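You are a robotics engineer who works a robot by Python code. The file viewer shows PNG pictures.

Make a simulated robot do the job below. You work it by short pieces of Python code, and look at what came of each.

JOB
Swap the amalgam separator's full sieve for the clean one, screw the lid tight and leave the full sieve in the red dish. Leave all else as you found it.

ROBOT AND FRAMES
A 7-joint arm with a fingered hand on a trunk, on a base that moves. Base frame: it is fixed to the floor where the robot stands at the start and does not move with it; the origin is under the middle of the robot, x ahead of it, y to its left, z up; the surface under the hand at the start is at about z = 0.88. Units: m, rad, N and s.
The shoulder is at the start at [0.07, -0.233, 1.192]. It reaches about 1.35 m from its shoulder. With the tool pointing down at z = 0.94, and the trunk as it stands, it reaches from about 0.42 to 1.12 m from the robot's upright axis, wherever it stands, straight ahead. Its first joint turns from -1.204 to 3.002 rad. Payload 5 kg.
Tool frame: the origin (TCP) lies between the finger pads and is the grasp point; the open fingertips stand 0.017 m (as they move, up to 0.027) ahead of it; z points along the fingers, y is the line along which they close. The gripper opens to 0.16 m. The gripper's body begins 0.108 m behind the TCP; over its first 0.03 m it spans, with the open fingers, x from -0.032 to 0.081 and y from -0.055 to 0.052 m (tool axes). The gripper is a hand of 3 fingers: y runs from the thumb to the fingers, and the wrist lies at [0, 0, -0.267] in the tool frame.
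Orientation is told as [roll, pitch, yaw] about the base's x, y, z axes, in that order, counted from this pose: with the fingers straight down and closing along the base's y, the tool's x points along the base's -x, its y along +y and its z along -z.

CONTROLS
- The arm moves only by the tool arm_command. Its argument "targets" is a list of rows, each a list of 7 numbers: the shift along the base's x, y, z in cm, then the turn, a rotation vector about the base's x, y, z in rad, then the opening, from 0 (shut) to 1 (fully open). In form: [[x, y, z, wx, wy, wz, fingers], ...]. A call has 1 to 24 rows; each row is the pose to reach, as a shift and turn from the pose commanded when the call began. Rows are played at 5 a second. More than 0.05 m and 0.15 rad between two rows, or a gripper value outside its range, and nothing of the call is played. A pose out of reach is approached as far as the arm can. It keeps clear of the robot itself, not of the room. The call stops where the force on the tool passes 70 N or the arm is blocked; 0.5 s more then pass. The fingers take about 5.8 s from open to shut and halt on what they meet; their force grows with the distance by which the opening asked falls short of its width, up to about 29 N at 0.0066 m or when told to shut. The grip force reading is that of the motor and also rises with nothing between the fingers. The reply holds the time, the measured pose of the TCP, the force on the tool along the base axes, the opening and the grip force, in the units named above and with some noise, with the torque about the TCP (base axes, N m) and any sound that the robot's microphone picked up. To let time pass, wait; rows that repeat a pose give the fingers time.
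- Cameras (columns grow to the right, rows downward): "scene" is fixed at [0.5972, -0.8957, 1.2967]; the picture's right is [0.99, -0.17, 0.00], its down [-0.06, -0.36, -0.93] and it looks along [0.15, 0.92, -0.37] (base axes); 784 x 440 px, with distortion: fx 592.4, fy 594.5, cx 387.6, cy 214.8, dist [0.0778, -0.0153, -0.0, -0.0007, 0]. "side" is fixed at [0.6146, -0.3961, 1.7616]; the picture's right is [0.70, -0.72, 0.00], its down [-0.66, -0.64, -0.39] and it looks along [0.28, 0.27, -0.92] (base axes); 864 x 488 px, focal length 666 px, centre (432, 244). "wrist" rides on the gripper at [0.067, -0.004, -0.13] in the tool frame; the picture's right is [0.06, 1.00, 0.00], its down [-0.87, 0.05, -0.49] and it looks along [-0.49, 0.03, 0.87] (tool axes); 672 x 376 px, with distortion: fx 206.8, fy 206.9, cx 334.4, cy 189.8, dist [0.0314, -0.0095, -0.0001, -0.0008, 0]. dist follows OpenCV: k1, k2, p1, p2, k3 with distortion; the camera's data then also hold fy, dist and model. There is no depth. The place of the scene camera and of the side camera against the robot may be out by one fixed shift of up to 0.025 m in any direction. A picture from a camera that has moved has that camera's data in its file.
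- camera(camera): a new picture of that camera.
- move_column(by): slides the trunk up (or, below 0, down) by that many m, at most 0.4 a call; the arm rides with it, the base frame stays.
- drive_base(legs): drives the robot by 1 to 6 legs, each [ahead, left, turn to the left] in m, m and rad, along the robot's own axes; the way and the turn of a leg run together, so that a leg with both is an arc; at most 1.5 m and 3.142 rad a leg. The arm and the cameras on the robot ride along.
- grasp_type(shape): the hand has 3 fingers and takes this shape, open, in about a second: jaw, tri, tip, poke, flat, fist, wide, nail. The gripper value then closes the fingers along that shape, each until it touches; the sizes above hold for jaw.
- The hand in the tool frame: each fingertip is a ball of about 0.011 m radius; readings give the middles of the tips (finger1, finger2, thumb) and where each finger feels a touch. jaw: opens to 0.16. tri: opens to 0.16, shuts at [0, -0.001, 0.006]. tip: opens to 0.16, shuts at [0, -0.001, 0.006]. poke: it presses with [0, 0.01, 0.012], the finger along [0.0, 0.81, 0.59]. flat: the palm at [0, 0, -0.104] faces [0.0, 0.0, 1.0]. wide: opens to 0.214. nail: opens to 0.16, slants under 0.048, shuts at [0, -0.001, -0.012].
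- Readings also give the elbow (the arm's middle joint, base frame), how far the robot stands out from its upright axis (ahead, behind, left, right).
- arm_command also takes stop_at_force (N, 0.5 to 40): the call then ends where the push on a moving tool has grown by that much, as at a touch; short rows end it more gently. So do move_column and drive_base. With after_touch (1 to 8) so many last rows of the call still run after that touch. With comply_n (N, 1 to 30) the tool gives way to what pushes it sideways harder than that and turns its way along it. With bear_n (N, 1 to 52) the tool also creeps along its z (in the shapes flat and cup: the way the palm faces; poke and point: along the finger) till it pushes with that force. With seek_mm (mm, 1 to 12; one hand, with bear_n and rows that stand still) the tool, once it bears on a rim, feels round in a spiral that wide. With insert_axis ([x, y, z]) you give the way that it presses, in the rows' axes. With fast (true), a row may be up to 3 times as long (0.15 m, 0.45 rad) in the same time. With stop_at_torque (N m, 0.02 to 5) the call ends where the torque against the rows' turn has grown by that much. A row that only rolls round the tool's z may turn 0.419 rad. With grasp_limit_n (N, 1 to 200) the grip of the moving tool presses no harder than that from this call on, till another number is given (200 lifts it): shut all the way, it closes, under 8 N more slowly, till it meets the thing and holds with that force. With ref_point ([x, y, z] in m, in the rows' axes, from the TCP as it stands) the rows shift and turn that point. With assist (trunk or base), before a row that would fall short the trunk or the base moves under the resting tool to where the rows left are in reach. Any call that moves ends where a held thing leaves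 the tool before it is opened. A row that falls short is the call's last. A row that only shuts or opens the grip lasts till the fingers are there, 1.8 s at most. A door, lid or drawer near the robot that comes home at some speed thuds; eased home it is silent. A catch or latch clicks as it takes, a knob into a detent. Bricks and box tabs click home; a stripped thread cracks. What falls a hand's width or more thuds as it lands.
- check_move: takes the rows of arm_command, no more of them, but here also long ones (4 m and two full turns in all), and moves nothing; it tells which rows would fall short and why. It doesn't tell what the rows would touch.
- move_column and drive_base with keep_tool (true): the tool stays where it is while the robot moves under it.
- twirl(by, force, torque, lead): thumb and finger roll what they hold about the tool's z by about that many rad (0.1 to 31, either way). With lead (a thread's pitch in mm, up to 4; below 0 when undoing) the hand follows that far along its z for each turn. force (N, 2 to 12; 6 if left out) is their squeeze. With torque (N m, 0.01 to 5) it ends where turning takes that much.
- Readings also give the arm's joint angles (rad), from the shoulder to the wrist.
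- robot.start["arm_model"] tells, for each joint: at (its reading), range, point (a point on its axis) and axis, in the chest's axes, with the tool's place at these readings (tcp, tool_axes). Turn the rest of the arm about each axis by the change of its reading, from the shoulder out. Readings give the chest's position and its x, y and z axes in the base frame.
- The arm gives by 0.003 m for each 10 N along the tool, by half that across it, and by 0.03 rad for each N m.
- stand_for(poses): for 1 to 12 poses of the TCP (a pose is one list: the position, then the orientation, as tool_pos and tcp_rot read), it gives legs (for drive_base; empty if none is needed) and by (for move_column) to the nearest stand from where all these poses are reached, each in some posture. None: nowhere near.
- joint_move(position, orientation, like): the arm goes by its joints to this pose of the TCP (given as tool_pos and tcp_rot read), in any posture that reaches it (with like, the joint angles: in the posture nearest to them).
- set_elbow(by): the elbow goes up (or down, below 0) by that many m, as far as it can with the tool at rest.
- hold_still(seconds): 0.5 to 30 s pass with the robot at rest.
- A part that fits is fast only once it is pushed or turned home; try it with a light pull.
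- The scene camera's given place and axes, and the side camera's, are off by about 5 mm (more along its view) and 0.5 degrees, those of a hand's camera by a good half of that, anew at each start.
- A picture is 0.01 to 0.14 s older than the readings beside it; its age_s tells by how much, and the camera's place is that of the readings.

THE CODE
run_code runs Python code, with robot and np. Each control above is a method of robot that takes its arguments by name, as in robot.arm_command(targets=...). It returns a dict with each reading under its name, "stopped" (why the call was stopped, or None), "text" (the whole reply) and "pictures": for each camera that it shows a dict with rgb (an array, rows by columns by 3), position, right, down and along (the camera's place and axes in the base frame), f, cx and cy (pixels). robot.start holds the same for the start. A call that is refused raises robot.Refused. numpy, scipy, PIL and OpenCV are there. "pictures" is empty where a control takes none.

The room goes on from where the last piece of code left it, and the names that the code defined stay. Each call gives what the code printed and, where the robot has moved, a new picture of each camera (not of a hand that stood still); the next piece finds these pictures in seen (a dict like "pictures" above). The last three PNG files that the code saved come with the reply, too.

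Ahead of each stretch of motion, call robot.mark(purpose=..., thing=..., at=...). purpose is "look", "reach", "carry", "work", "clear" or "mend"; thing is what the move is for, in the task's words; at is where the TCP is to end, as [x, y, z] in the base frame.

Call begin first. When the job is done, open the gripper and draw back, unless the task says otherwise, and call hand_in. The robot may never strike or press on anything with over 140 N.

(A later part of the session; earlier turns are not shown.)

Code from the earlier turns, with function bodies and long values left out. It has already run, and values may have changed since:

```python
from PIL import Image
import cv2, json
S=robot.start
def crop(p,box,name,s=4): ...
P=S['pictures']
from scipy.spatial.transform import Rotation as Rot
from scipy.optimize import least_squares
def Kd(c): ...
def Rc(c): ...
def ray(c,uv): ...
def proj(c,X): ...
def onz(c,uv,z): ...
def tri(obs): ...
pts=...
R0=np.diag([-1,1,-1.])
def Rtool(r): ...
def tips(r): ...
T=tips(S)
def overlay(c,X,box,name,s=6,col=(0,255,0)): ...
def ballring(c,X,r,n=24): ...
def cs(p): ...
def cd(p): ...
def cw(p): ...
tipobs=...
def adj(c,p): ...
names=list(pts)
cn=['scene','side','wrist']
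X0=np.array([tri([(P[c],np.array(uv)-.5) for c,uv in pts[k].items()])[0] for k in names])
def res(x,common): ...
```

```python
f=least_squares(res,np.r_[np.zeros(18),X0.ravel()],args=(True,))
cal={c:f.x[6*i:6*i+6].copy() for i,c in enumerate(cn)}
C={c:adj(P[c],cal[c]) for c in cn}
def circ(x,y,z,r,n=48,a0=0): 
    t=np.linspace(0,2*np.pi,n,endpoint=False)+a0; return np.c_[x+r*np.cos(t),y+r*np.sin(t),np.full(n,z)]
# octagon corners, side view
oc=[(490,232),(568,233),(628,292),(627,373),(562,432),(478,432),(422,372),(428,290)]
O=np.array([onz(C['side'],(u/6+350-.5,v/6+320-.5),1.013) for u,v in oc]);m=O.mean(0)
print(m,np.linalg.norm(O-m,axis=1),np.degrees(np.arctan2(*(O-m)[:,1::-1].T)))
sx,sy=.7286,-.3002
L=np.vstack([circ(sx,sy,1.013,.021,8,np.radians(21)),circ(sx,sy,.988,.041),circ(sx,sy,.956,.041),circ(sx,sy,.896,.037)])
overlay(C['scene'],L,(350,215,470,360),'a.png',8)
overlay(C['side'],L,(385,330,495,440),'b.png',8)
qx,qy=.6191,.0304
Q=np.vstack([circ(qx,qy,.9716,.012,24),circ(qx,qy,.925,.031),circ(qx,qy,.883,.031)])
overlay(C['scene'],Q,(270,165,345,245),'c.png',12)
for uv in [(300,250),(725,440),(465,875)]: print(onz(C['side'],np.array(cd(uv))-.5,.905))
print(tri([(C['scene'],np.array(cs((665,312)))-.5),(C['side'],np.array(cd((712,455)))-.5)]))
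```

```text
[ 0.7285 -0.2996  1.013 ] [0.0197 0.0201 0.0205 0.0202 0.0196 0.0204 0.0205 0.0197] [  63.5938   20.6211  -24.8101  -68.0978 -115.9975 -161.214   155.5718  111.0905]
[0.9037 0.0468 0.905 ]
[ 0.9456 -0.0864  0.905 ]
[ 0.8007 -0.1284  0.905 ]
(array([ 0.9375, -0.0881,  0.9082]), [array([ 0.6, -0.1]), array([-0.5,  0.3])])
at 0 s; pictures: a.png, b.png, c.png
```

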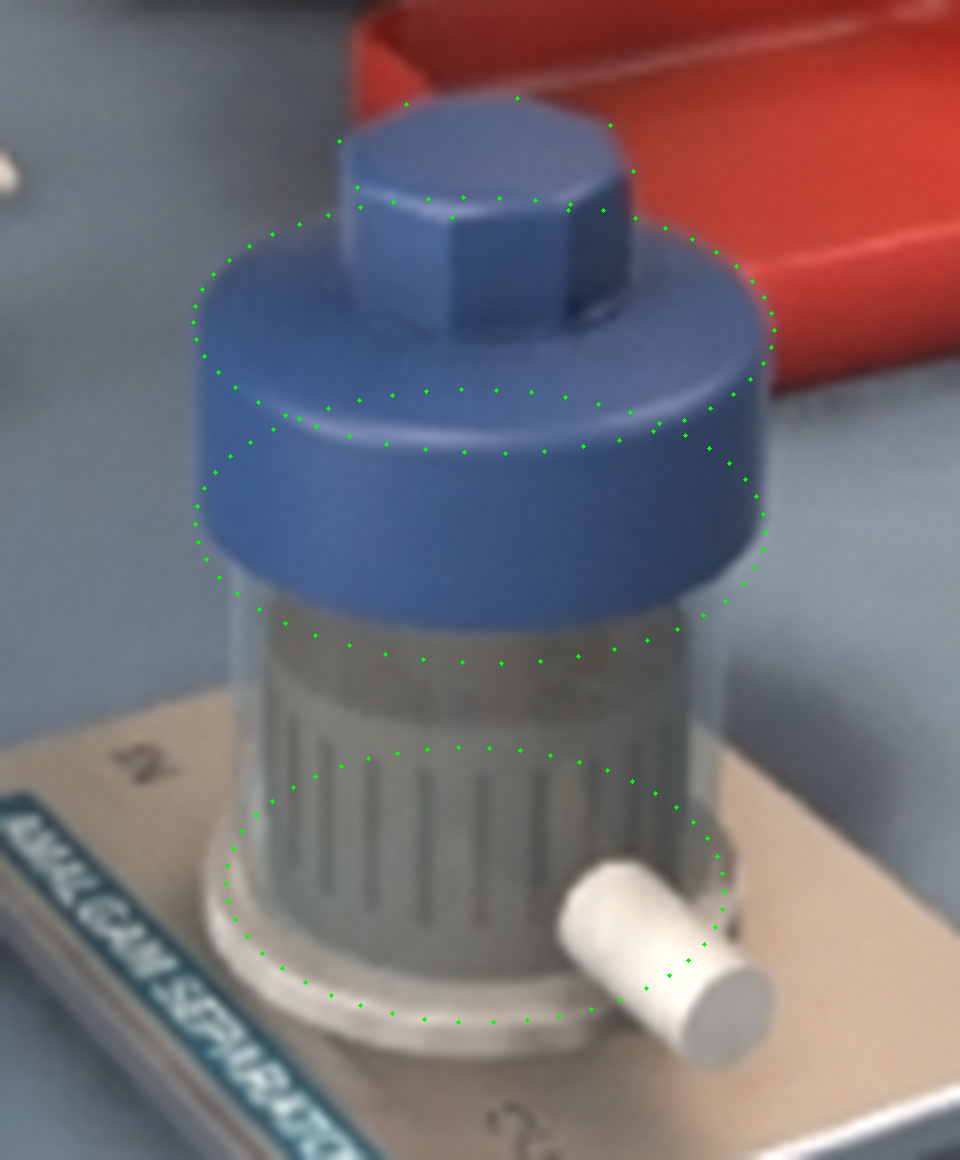

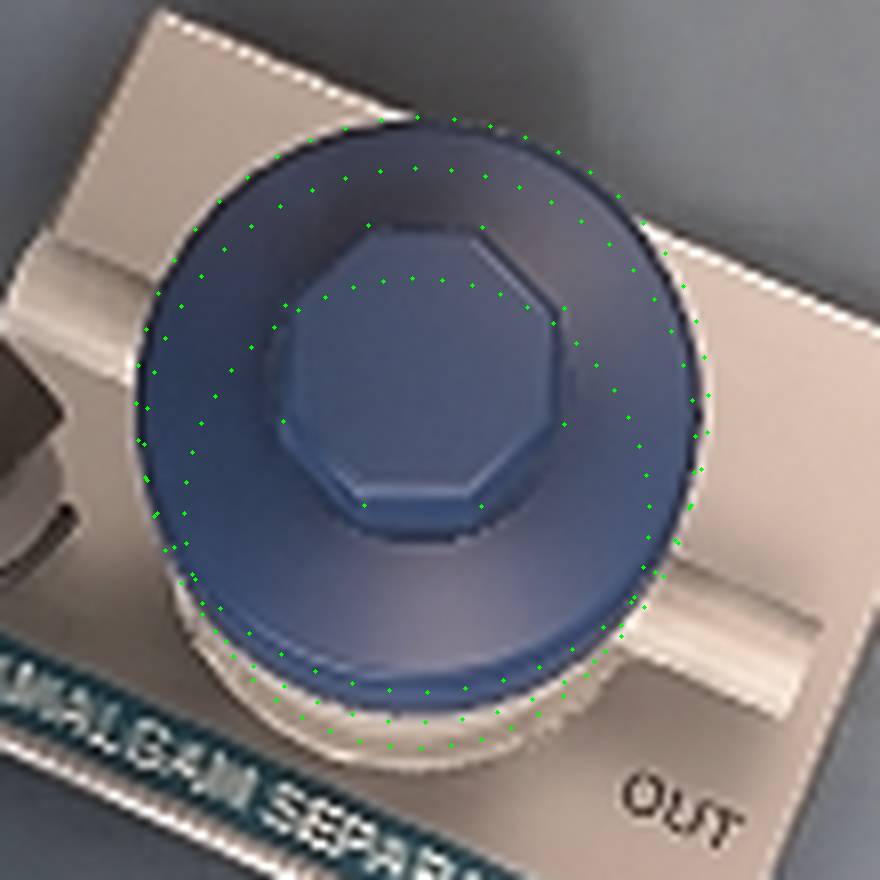

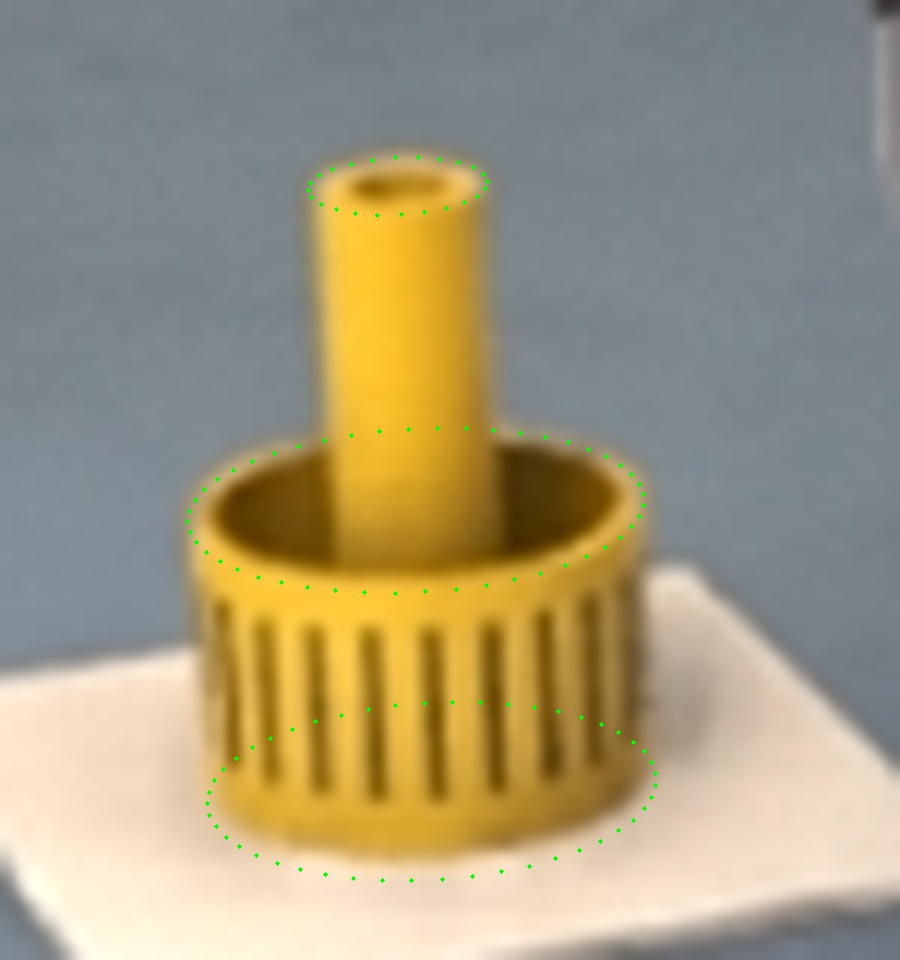

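```python
print(tri([(C['side'],np.array((228/6+350-.5,270/6+320-.5))),(C['wrist'],np.array((848/8+190-.5,530/8+90-.5)))]))
print('tooth',onz(C['scene'],(330,258),.888))
last=S
def pose(r=None):
    r=r or last
    return np.array(r['tool_pos'],float),np.array(r['tcp_rot'],float)
p0,_=pose()
d=(np.array([sx,sy,1.06])-p0)*100; d2=(np.array([sx,sy,.985])-p0)*100
for y0 in(-1.2,-1.5,-1.8):
    rows=[[*d,0,0,y0,.7],[*d2,0,0,y0,.7]]+[[*d2,0,0,y0+a,.7] for a in (1,2,3,4,5,5.4,5.6,5.8,6.0)]
    print(y0,robot.check_move(targets=rows)['text'])
```

```text
(array([ 0.7054, -0.2385,  0.9422]), [array([-0.1,  0.4]), array([0.2, 0.3])])
tooth [ 0.6508 -0.0915  0.888 ]
-1.2 would fall short: row 9, 10, 11 (row 9: joint 3, 7 at its end (1 is at the shoulder); short by 0.002 m and 0.244 rad; another posture of the arm reaches the last pose; with assist the robot looks for a place from which the rows are in reach)
fingertips at the last pose, as now bent (base frame): [[0.816, -0.276, 0.98], [0.818, -0.306, 0.98], [0.636, -0.307, 0.982]]
-1.5 would fall short: row 10, 11 (row 10: joint 3, 7 at its end (1 is at the shoulder); short by 0.002 m and 0.14 rad; another posture of the arm reaches the last pose; with assist the robot looks for a place from which the rows are in reach)
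fingertips at the last pose, as now bent (base frame): [[0.818, -0.303, 0.98], [0.812, -0.332, 0.98], [0.637, -0.279, 0.982]]
-1.8 every row is in reach
fingertips at the last pose, as now bent (base frame): [[0.813, -0.33, 0.98], [0.798, -0.356, 0.98], [0.647, -0.254, 0.982]]
at 0 s; pictures: scene, wrist, side
```

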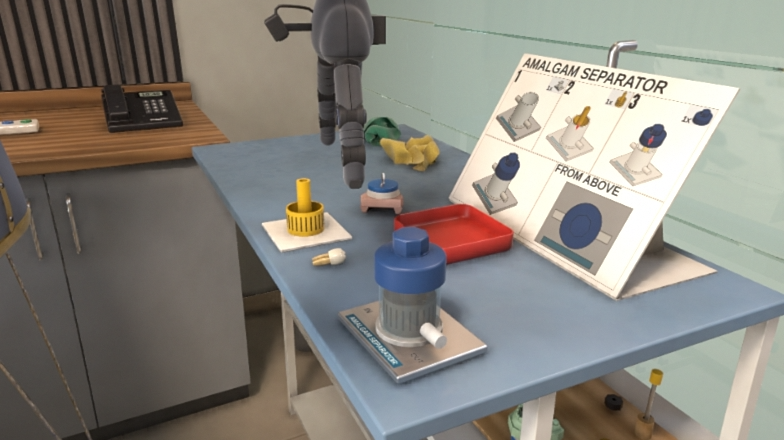

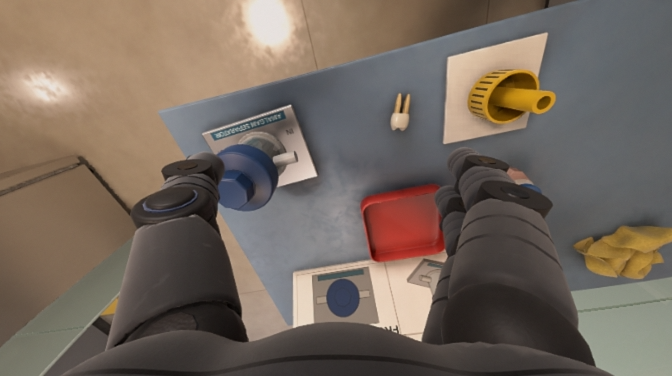

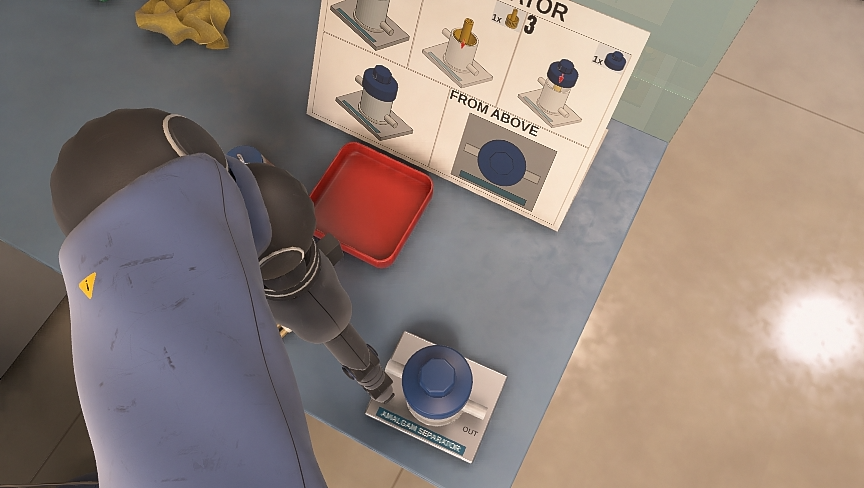

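```python
cmd=dict(p=np.array(S['tool_pos'],float),yaw=0.0,g=1.0)
def show(r):
    print(r['text'].split('joint angles')[0].strip()); print('joints',r['joint angles'],'stopped',r['stopped'])
def send(abs_rows,**kw):
    "abs_rows: x,y,z,yaw,g"
    global last
    rows=[[*((np.array(a[:3])-cmd['p'])*100),0,0,a[3]-cmd['yaw'],a[4]] for a in abs_rows]
    rows=[[float(v) for v in r] for r in rows]
    r=robot.arm_command(targets=rows,**kw); last=r
    a=abs_rows[-1]
    if r['stopped'] or 'bear_n' in kw or 'comply_n' in kw:
        mid=(cmd['yaw']+a[3])/2
        y=r['tcp_rot'][2]; y+=2*np.pi*np.round((mid-y)/(2*np.pi))
        cmd.update(p=np.array(r['tool_pos'],float),yaw=y,g=a[4])
    else: cmd.update(p=np.array(a[:3],float),yaw=a[3],g=a[4])
    return r
def path(way,yaw=None,g=None,step=.03,astep=.13,n=None,smooth=True):
    "rounded polyline through way points, eased at both ends"
    W=np.vstack([cmd['p']]+[np.array(w,float) for w in way])
    if smooth and len(W)>2:
        V=[W[0]]
        for i in range(1,len(W)-1):
            a,b,c=W[i-1],W[i],W[i+1]; la,lc=np.linalg.norm(a-b),np.linalg.norm(c-b)
            k=min(.025,la/2,lc/2); s=b+(a-b)/la*k; e=b+(c-b)/lc*k
            V+=[(1-t)**2*s+2*t*(1-t)*b+t*t*e for t in np.linspace(0,1,9)]
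        W=np.vstack(V+[W[-1]])
    s=np.r_[0,np.cumsum(np.linalg.norm(np.diff(W,axis=0),axis=1)+1e-9)]
    yaw=cmd['yaw'] if yaw is None else yaw; g=cmd['g'] if g is None else g
    n=n or max(2,int(np.ceil(1.25*max(s[-1]/step,abs(yaw-cmd['yaw'])/astep))))
    t=np.arange(1,n+1)/n; e=.2
    u=np.where(t<e,t*t/(2*e),np.where(t>1-e,1-e-(1-t)**2/(2*e),t-e/2))/(1-e)
    return [[*[np.interp(k*s[-1],s,W[:,j]) for j in range(3)],cmd['yaw']+k*(yaw-cmd['yaw']),g] for k in u]
def cam(name,pics=None):
    c=(pics or seen)[name]
    if name!='wrist': return adj(c,cal[name])
    M=Rc(c).T@Rc(P['wrist']); return adj(c,np.r_[M@cal['wrist'][:3],M@cal['wrist'][3:]])
robot.mark(purpose='reach',thing='separator lid',at=[sx,sy,.986])
r=send(path([[sx,sy,1.05]],yaw=-1.57,g=.68)); print(r['text'])
```

```text
t: 4.4
tool_pos: [0.7259, -0.2978, 1.0523]
tcp_rot: [-0.002, 0.003, -1.572]
contact_force: [0.0, -0.3, -0.8]
ft_torque: [0.01, -0.02, -0.01]
gripper_width: 0.105
grip_force: 0.0
shape: jaw
fingertips: [[0.0152, 0.0654, 0.0061], [-0.0154, 0.0651, 0.0058], [0.0001, -0.067, 0.0051]]
joint angles: [2.347, 0.719, -2.225, 1.885, -1.309, 0.497, 2.613]
elbow: [0.4031, -0.5801, 1.4851]
joints allow a turn about the tool's z of: [0.349, -5.585]
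trunk travel left (down, up): [-0.582, 0.358]
robot x, y, heading: [-0.0047, -0.001, -0.0]
stands out: [0.817, 0.28, 0.28, 0.686]
chest position: [0.0053, -0.0052, 1.1913]
chest axes: [[1.0, 0.0, -0.004], [0.0, 1.0, 0.0042], [0.004, -0.0042, 1.0]]
at 4 s; pictures: scene, wrist, side
```

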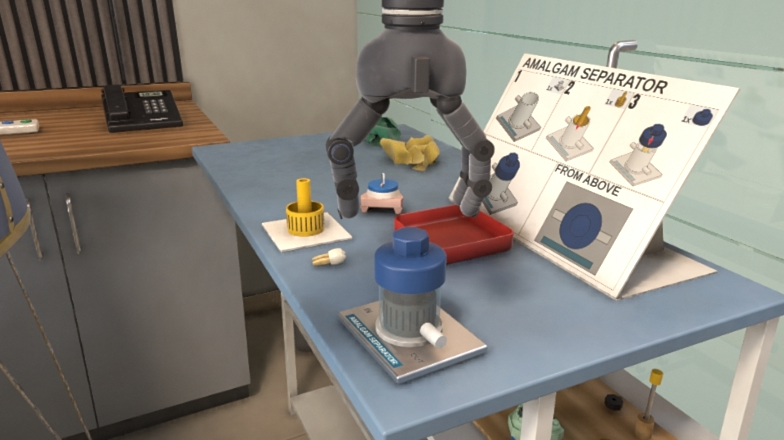

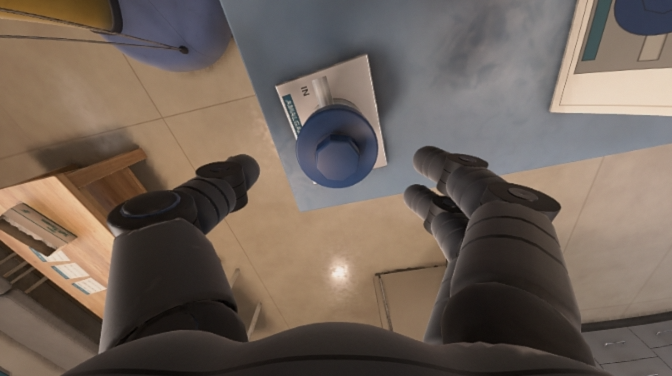

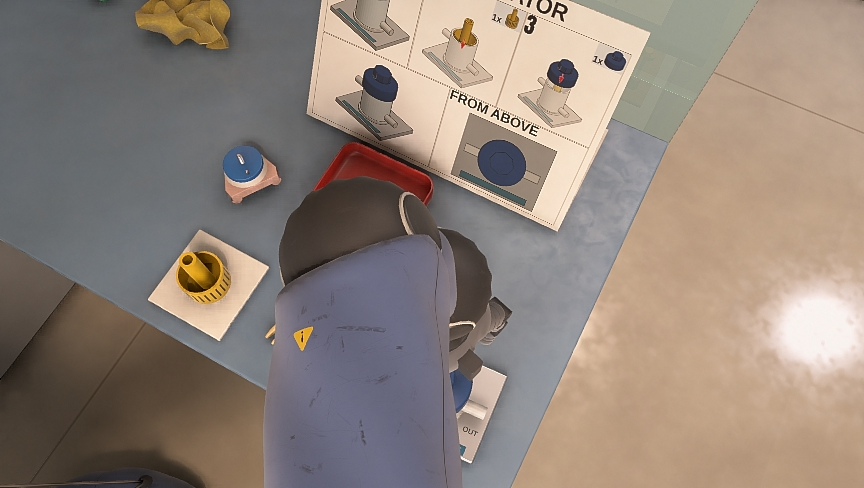

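```python
V1=dict(seen); r1=r
for i in range(3):
    q=robot.camera(camera='wrist'); print({k:v for k,v in q.items() if k in('t','tool_pos','tcp_rot')},q['pictures']['wrist']['position'])
print(q['text'])
print(V1['wrist']['position'])
L=np.vstack([circ(sx,sy,1.013,.0205,8,np.radians(21)),circ(sx,sy,.989,.040),circ(sx,sy,.960,.040),f.x[18:].reshape(-1,3)])
overlay(cam('wrist'),L,(265,45,405,200),'a.png',7)
crop(seen['side'],(140,220,280,350),'b.png',8)
overlay(cam('scene'),ballring(cam('scene'),tips(r),.011),(320,150,500,240),'c.png',7)
```

```text
{} [ 0.7223 -0.2322  1.181 ]
{} [ 0.7223 -0.2322  1.181 ]
{} [ 0.7223 -0.2322  1.181 ]
taken
[ 0.7223 -0.2322  1.181 ]
at 4 s; pictures: a.png, b.png, c.png
```

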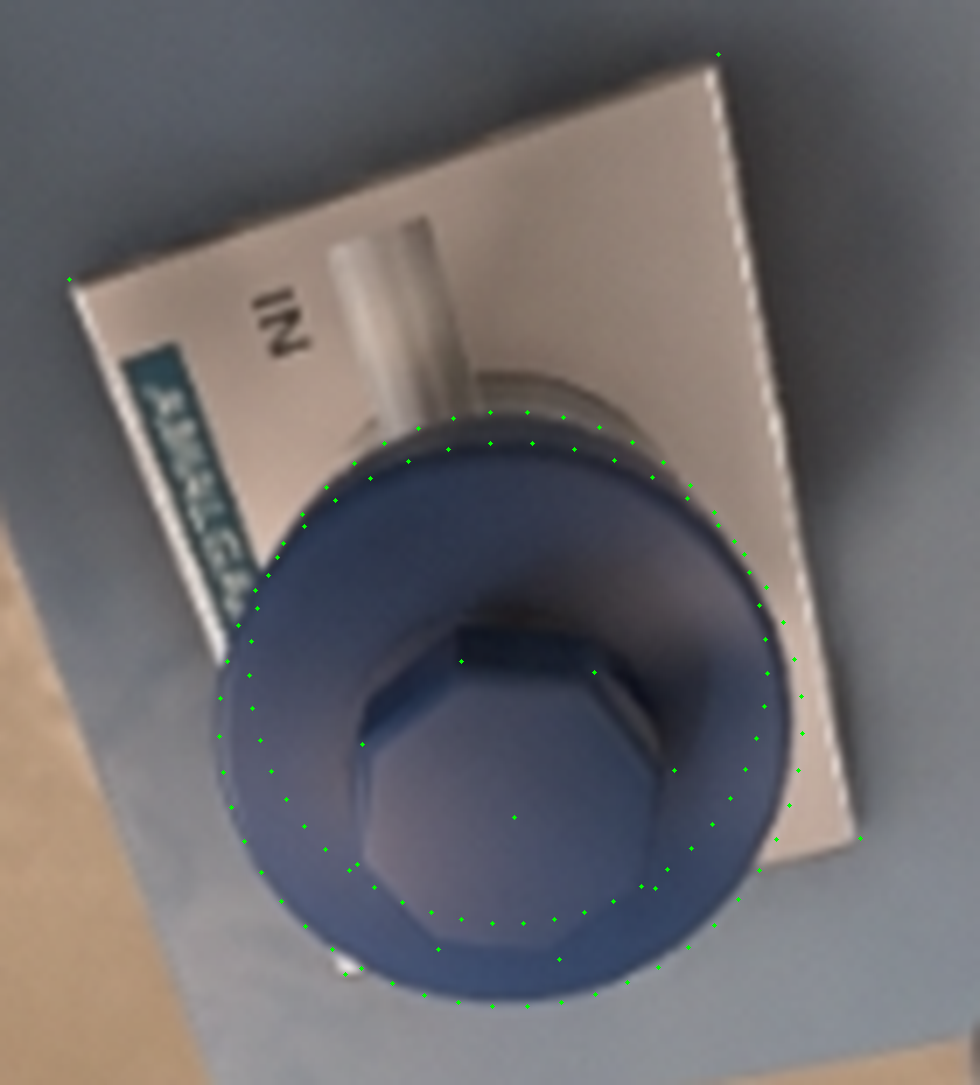

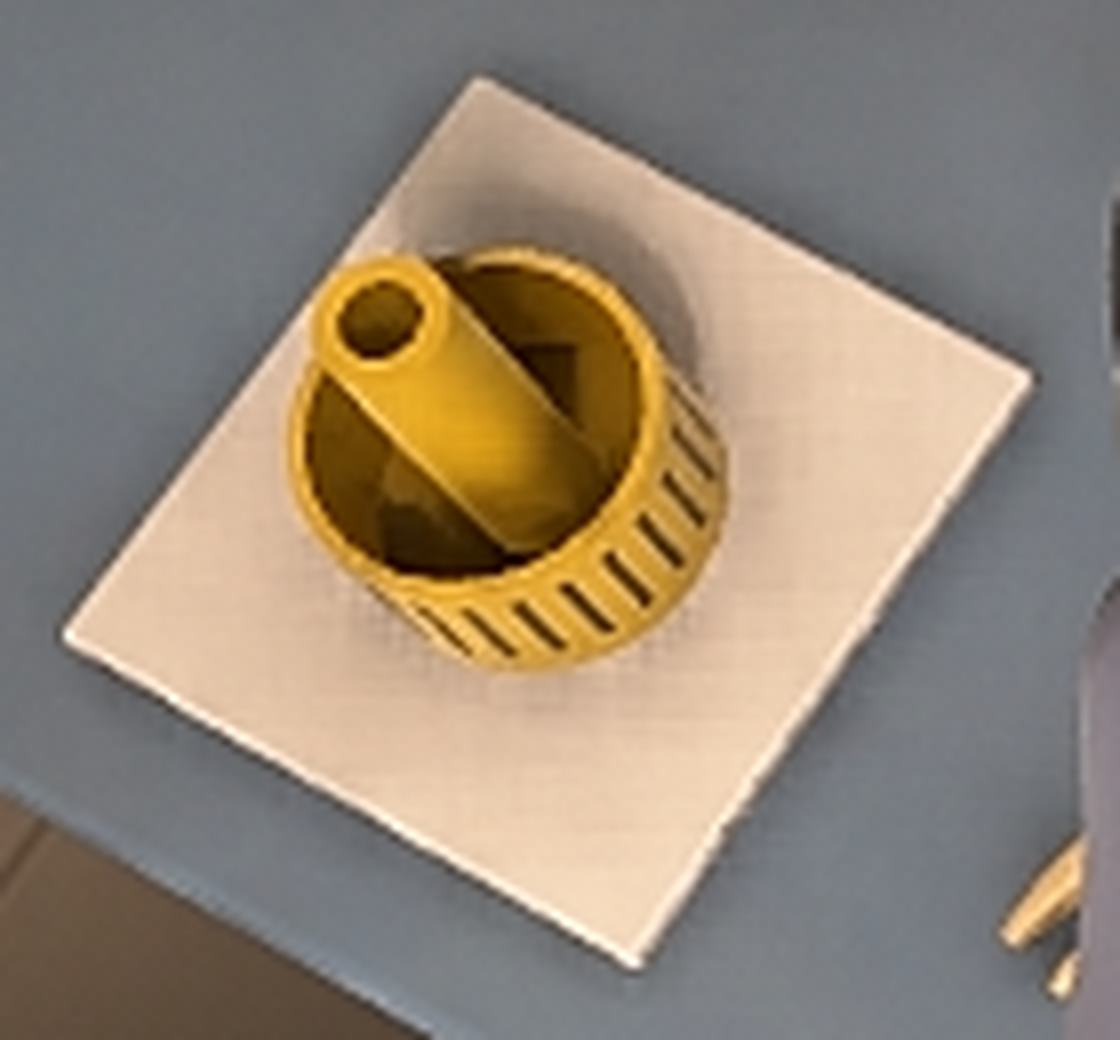

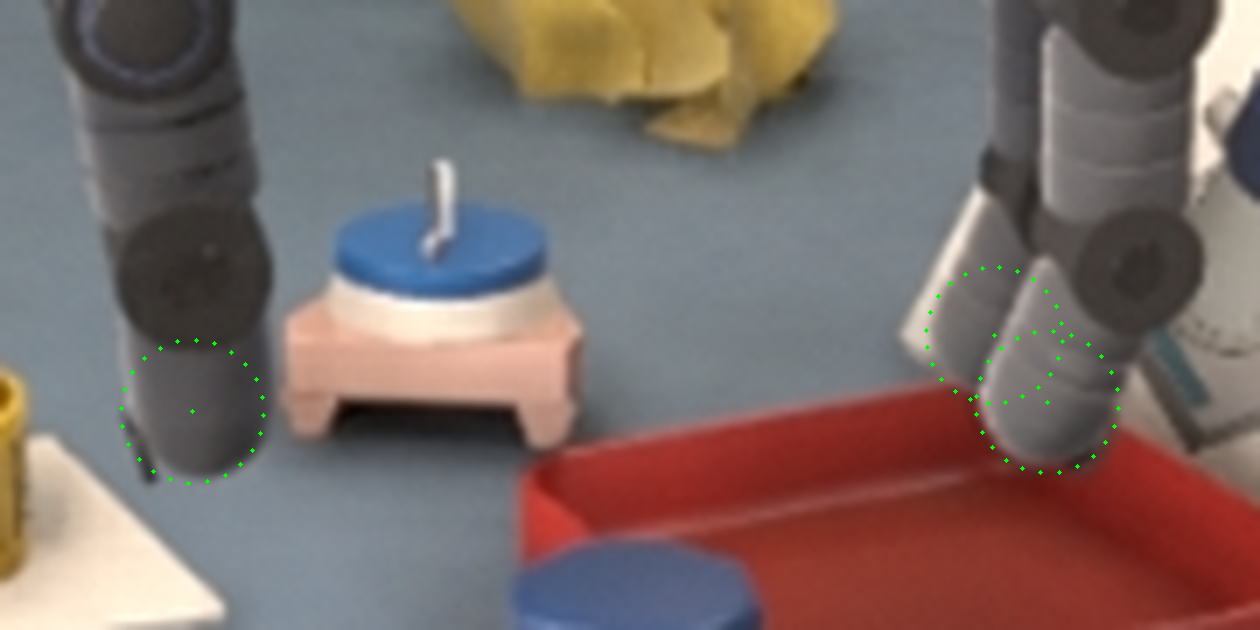

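```python
sx,sy=.7278,-.3003
cmd['p']=np.array(r['tool_pos'],float)
r=send(path([[sx-.0005,sy,.981]],g=.66,step=.022)); show(r)
```

```text
t: 5.8
tool_pos: [0.7286, -0.3005, 0.9773]
tcp_rot: [-0.003, 0.003, -1.572]
contact_force: [0.0, 0.5, 0.1]
ft_torque: [0.0, -0.03, 0.0]
gripper_width: 0.1065
grip_force: 0.0
shape: jaw
fingertips: [[0.0146, 0.0631, 0.0062], [-0.0154, 0.0637, 0.0059], [0.0001, -0.0646, 0.0049]]
joints [2.257, 0.735, -2.246, 1.913, -1.239, 0.4, 2.646] stopped None
at 6 s; pictures: scene, wrist, side
```

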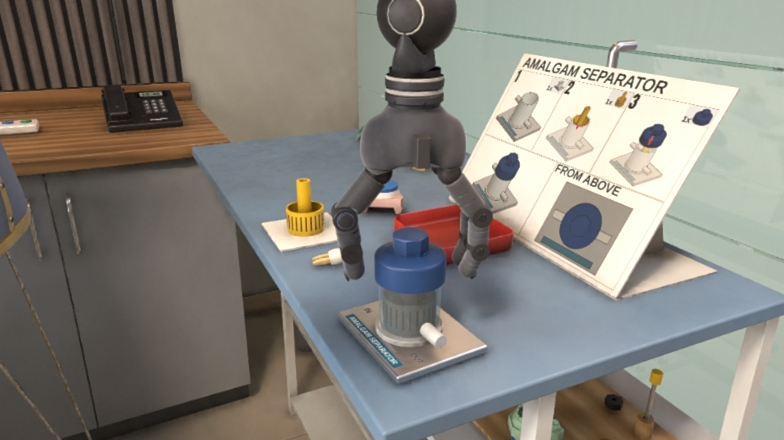

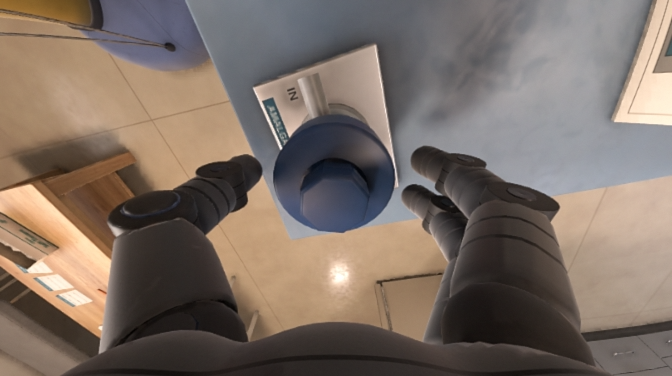

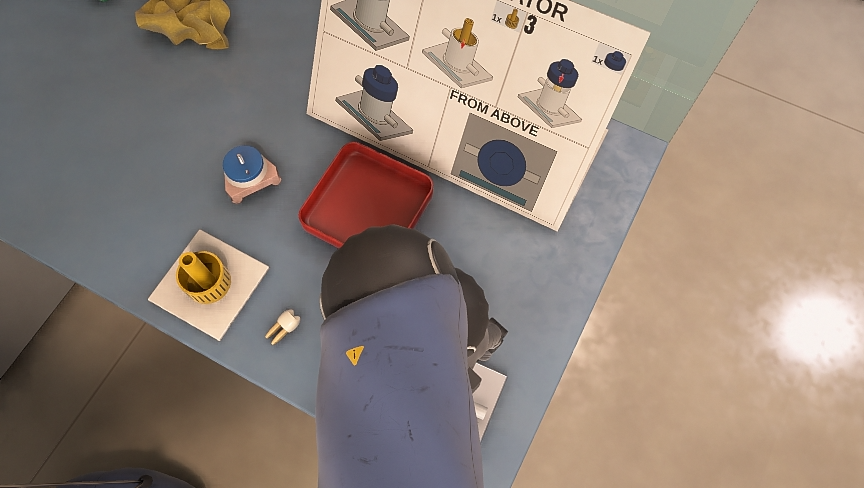

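```python
V2=dict(seen); r2=r
Rct=Rc(P['wrist'])@Rtool(S)
def tcp_cam(pics=None):
    c=(pics or seen)['wrist']; Rt=Rc(c).T@Rct
    return c['position']-Rt@np.array([.067,-.004,-.13]),Rot.from_matrix(Rt@R0.T).as_euler('xyz')
for V in (P,V1,V2): print(tcp_cam(V))
def lidmodel(x,y,dz=0,a=21): return np.vstack([circ(x,y,1.013+dz,.0205,8,np.radians(a)),circ(x,y,.989+dz,.040),circ(x,y,.960+dz,.040)])
overlay(cam('wrist'),np.vstack([lidmodel(sx,sy),f.x[18:].reshape(-1,3),ballring(cam('wrist'),tips(r),.011)]),(210,35,470,250),'a.png',5)
overlay(cam('scene'),np.vstack([lidmodel(sx,sy),ballring(cam('scene'),tips(r),.011)]),(320,200,500,320),'c.png',7)
```

```text
(array([ 0.6687, -0.188 ,  1.0807]), array([ 0.001,  0.001, -0.001]))
(array([ 0.7259, -0.299 ,  1.0509]), array([-0.0024,  0.0014, -1.5727]))
(array([ 0.7269, -0.3016,  0.9773]), array([-0.0057,  0.0022, -1.5713]))
at 6 s; pictures: a.png, c.png
```

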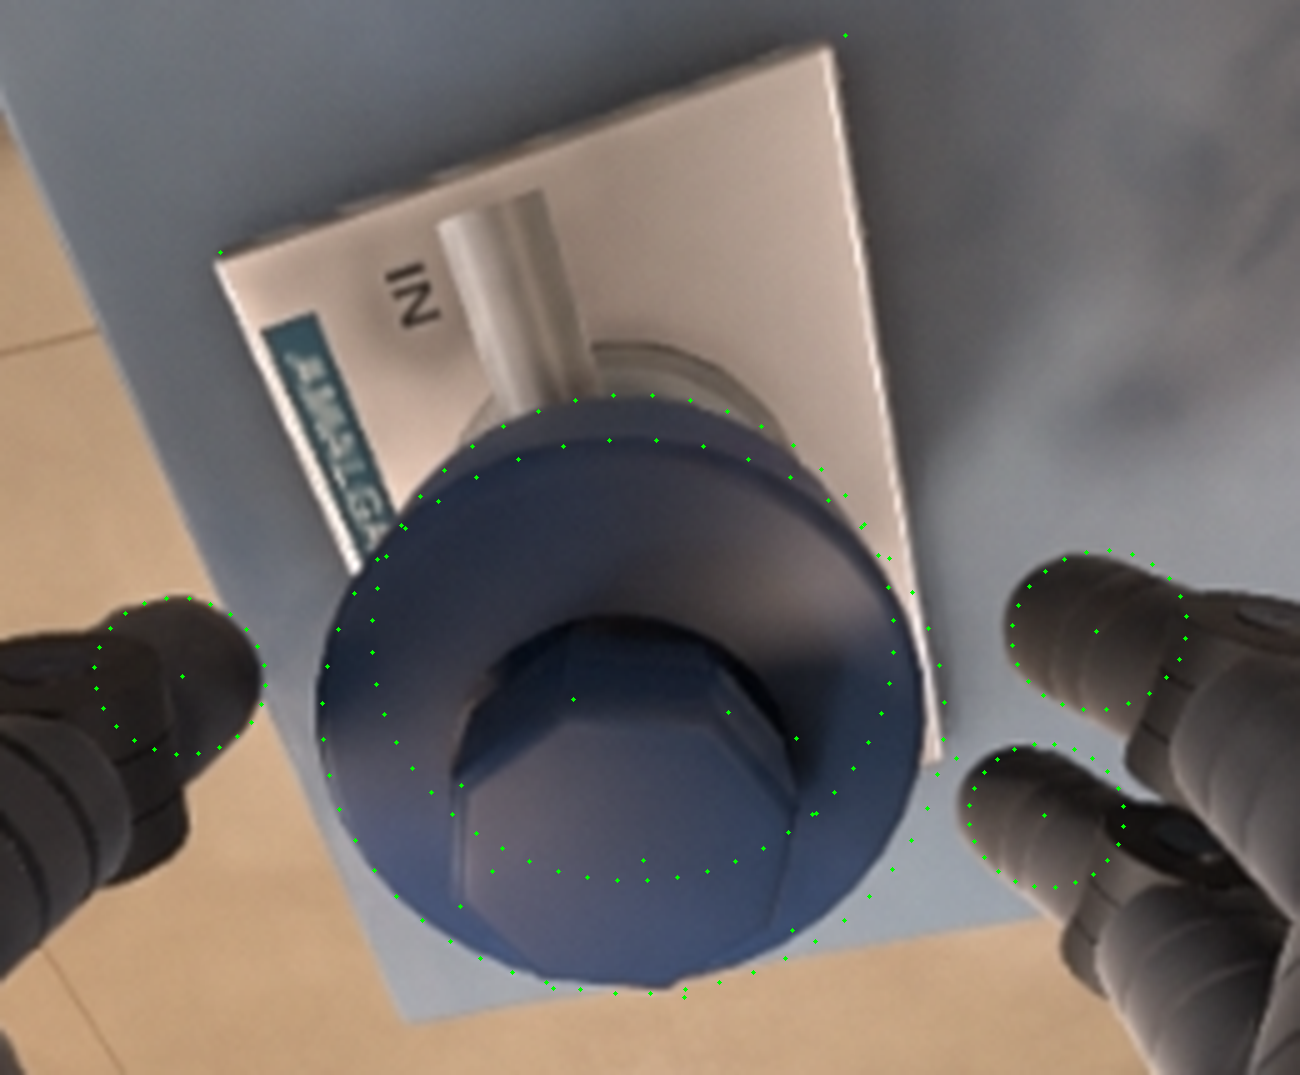

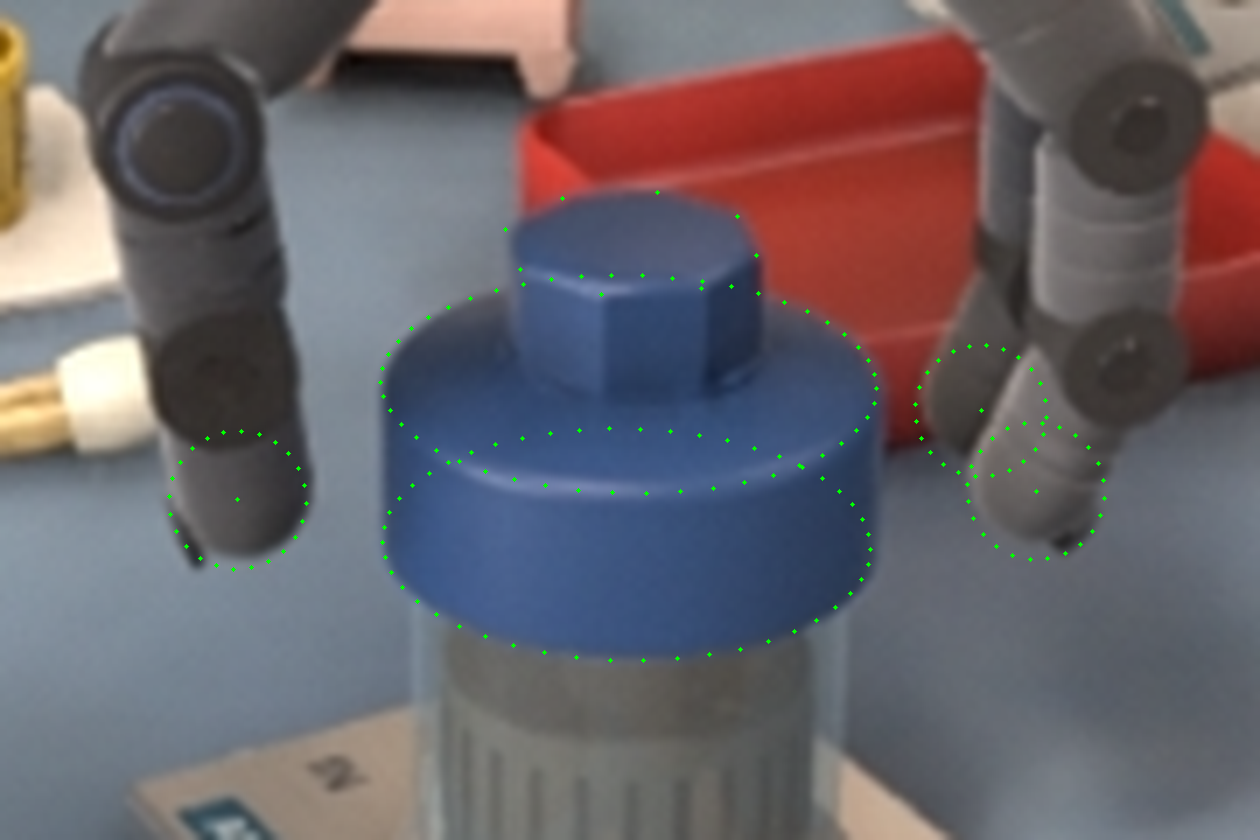

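```python
p=cmd['p']+[0,.0003,.0025]
r=send([[*p,cmd['yaw'],.55],[*p,cmd['yaw'],0],[*p,cmd['yaw'],0],[*p,cmd['yaw'],0]]); print(r['text'])
```

```text
t: 8.1
tool_pos: [0.7286, -0.2997, 0.9819]
tcp_rot: [-0.002, 0.003, -1.572]
contact_force: [0.3, 1.1, 0.3]
mean force: [0.05, 0.65, 0.14]
ft_torque: [-0.02, -0.04, -0.02]
gripper_width: 0.0715
grip_force: 28.8
shape: jaw
fingertips: [[0.0151, 0.0431, 0.0057], [-0.0155, 0.0462, 0.0066], [-0.0005, -0.0493, 0.0048]]
touch: [[0.0124, 0.0371, 0.0062], [-0.014, 0.0374, 0.0055], [-0.0006, -0.0412, 0.0049]]
joint angles: [2.26, 0.735, -2.244, 1.913, -1.243, 0.403, 2.644]
elbow: [0.4232, -0.5876, 1.4519]
joints allow a turn about the tool's z of: [0.349, -5.585]
trunk travel left (down, up): [-0.582, 0.358]
robot x, y, heading: [-0.0047, -0.001, -0.0]
stands out: [0.814, 0.28, 0.28, 0.693]
chest position: [0.0054, -0.0049, 1.1913]
chest axes: [[1.0, 0.0, -0.0043], [0.0, 1.0, 0.0043], [0.0043, -0.0043, 1.0]]
at 8 s; pictures: scene, wrist, side
```

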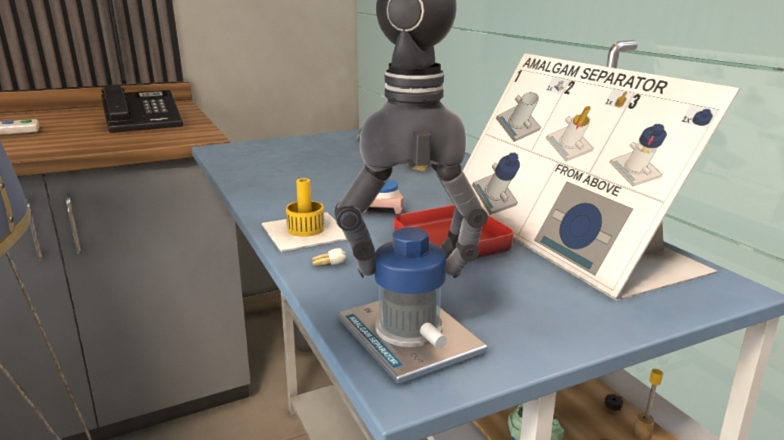

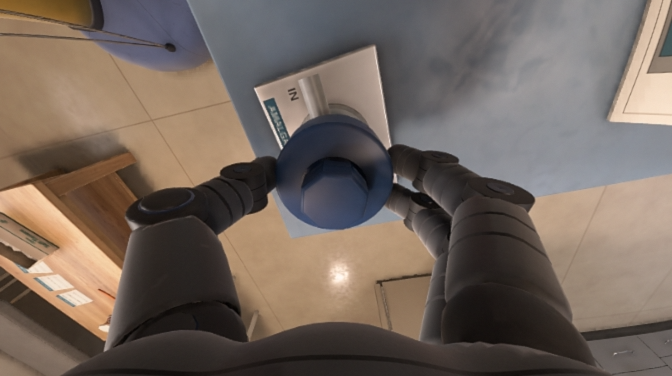

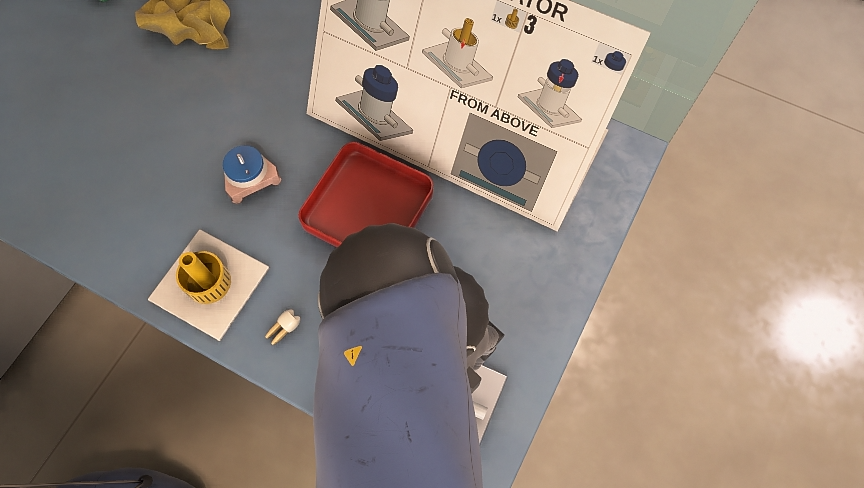

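```python
V3=dict(seen); r3=r; pg=cmd['p'].copy()
robot.mark(purpose='work',thing='separator lid',at=[sx,sy,.986])
y0=cmd['yaw']
r=send([[*(pg+[0,0,a*.0005]),y0+a,0] for a in(.05,.12,.2,.3)]); show(r)
```

```text
t: 9.3
tool_pos: [0.7283, -0.2998, 0.9821]
tcp_rot: [-0.002, 0.003, -1.273]
contact_force: [-0.8, 5.1, -0.1]
ft_torque: [0.02, 0.03, -0.17]
gripper_width: 0.0715
grip_force: 28.5
shape: jaw
fingertips: [[0.0151, 0.0431, 0.0057], [-0.0155, 0.0462, 0.0066], [-0.0005, -0.0493, 0.0048]]
touch: [[0.0129, 0.0367, 0.0061], [-0.0143, 0.038, 0.0059], [-0.0008, -0.0409, 0.006]]
joints [2.279, 0.726, -2.271, 1.915, -1.222, 0.412, 2.351] stopped None
at 9 s; pictures: scene, wrist, side
```

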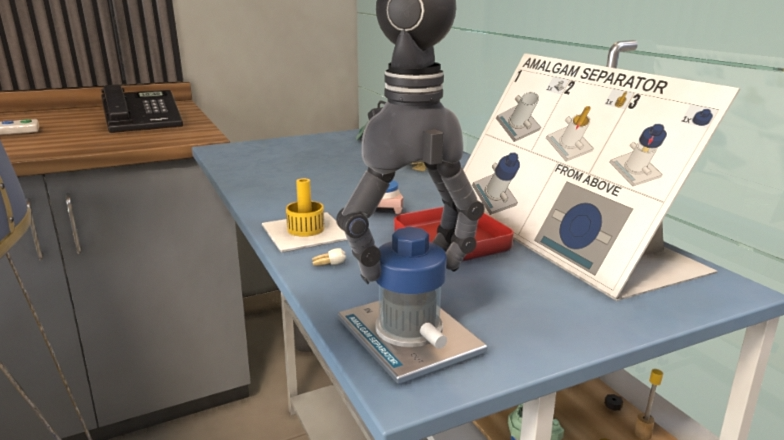

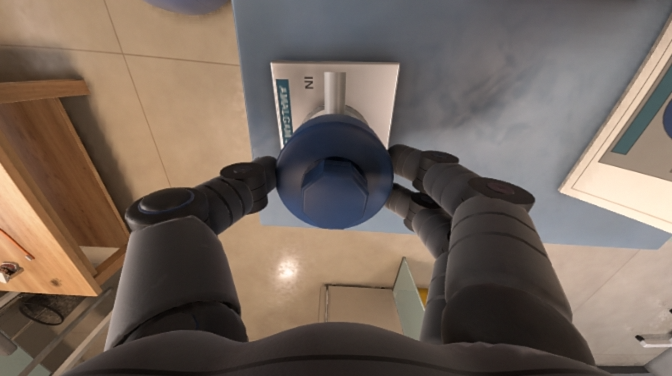

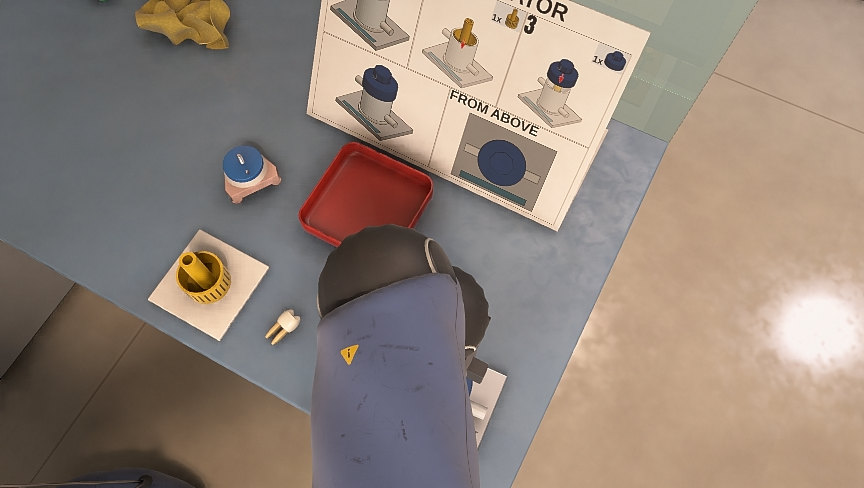

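```python
def tvec(yaw,v): return Rot.from_euler('z',yaw).as_matrix()@R0@np.array(v,float)
off=[0,-.0018,0]
axis=pg+tvec(y0,off)
def screw(ya,yb,zfun,da=.25,g=0):
    n=int(np.ceil(abs(yb-ya)/da))
    return [[*(axis-tvec(y,off)+[0,0,zfun(y)]),y,g] for y in np.linspace(ya,yb,n+1)[1:]]
zf=lambda y:(y-y0)*.004/(2*np.pi)
try: r=send(screw(cmd['yaw'],y0+2.6,zf))
except robot.Refused as e:
    print(e); r=send(screw(cmd['yaw'],y0+2.6,zf,.145))
show(r)
```

```text
t: 11.6
tool_pos: [0.7261, -0.301, 0.9838]
tcp_rot: [-0.002, 0.002, 1.038]
contact_force: [3.4, -4.2, -0.6]
ft_torque: [-0.05, -0.01, -0.04]
gripper_width: 0.0715
grip_force: 29.3
shape: jaw
fingertips: [[0.0151, 0.0431, 0.0057], [-0.0157, 0.0447, 0.0055], [-0.0005, -0.0506, 0.0053]]
touch: [[0.0128, 0.0363, 0.0057], [-0.0139, 0.0374, 0.0056], [-0.0014, -0.0417, 0.0049]]
joints [2.29, 0.723, -2.285, 1.925, -1.211, 0.41, 0.051] stopped None
at 12 s; pictures: scene, wrist, side
```

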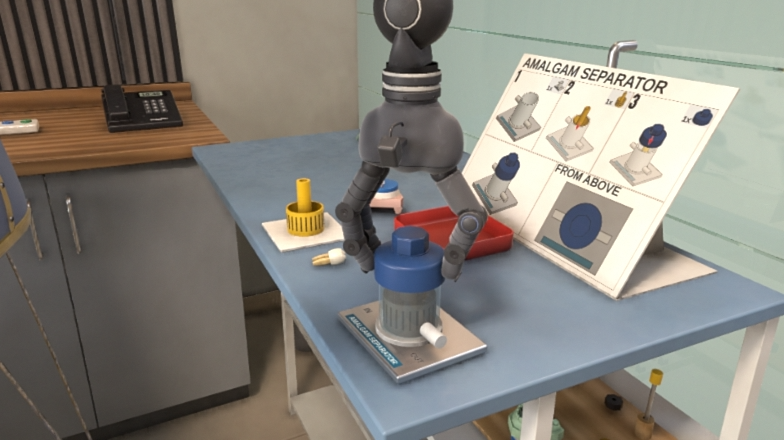

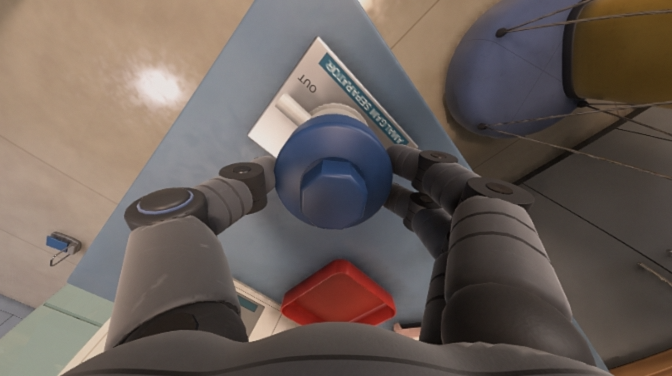

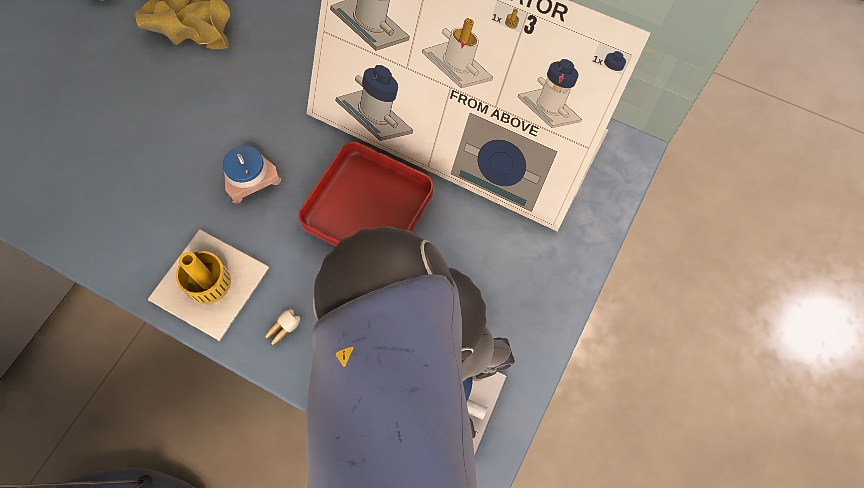

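```python
V4=dict(seen); r4=r
def shift(a,b,box):
    A=cv2.cvtColor(a['rgb'],cv2.COLOR_RGB2GRAY).astype(np.float32)[box[1]:box[3],box[0]:box[2]]
    B=cv2.cvtColor(b['rgb'],cv2.COLOR_RGB2GRAY).astype(np.float32)
    W=np.array([[1,0,box[0]],[0,1,box[1]]],np.float32)
    try: cc,W=cv2.findTransformECC(A,B,W,cv2.MOTION_TRANSLATION,(3,200,1e-6),None,3)
    except Exception as e: return None
    return np.round(W[:,2]-box[:2],2),round(cc,3)
def platecheck(V):
    for n,b in dict(A=(330,303,365,330),B=(383,362,415,390),C=(468,333,497,358),card=(540,185,635,275)).items(): print(n,shift(P['scene'],V['scene'],b))
platecheck(V3);platecheck(V4)
print(tcp_cam(V3),tcp_cam(V4),cmd,pg)
crop(V3['scene'],(320,200,500,390),'a.png',6);crop(V4['scene'],(320,200,500,390),'b.png',6)
print(shift(V3['wrist'],V4['wrist'],(290,140,380,235)))
```

```text
A (array([0.11, 0.04]), 0.979)
B (array([-0.06,  0.03]), 0.996)
C (array([-0.05,  0.05]), 0.999)
card (array([ 0.06, -0.  ]), 0.999)
A (array([-0.16, -0.09]), 0.985)
B (array([-0.12, -0.15]), 0.993)
C (array([-0.29, -0.23]), 0.998)
card (array([ 0.05, -0.02]), 0.998)
(array([ 0.7276, -0.3014,  0.9807]), array([-0.0033,  0.0042, -1.5733])) (array([ 0.7268, -0.301 ,  0.9825]), array([-0.0042,  0.002 ,  1.0337])) {'p': array([ 0.724 , -0.2991,  0.9852]), 'yaw': np.float64(1.03), 'g': 0} [ 0.7273 -0.3     0.9835]
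(array([-0.39,  2.13]), 0.521)
at 12 s; pictures: a.png, b.png
```

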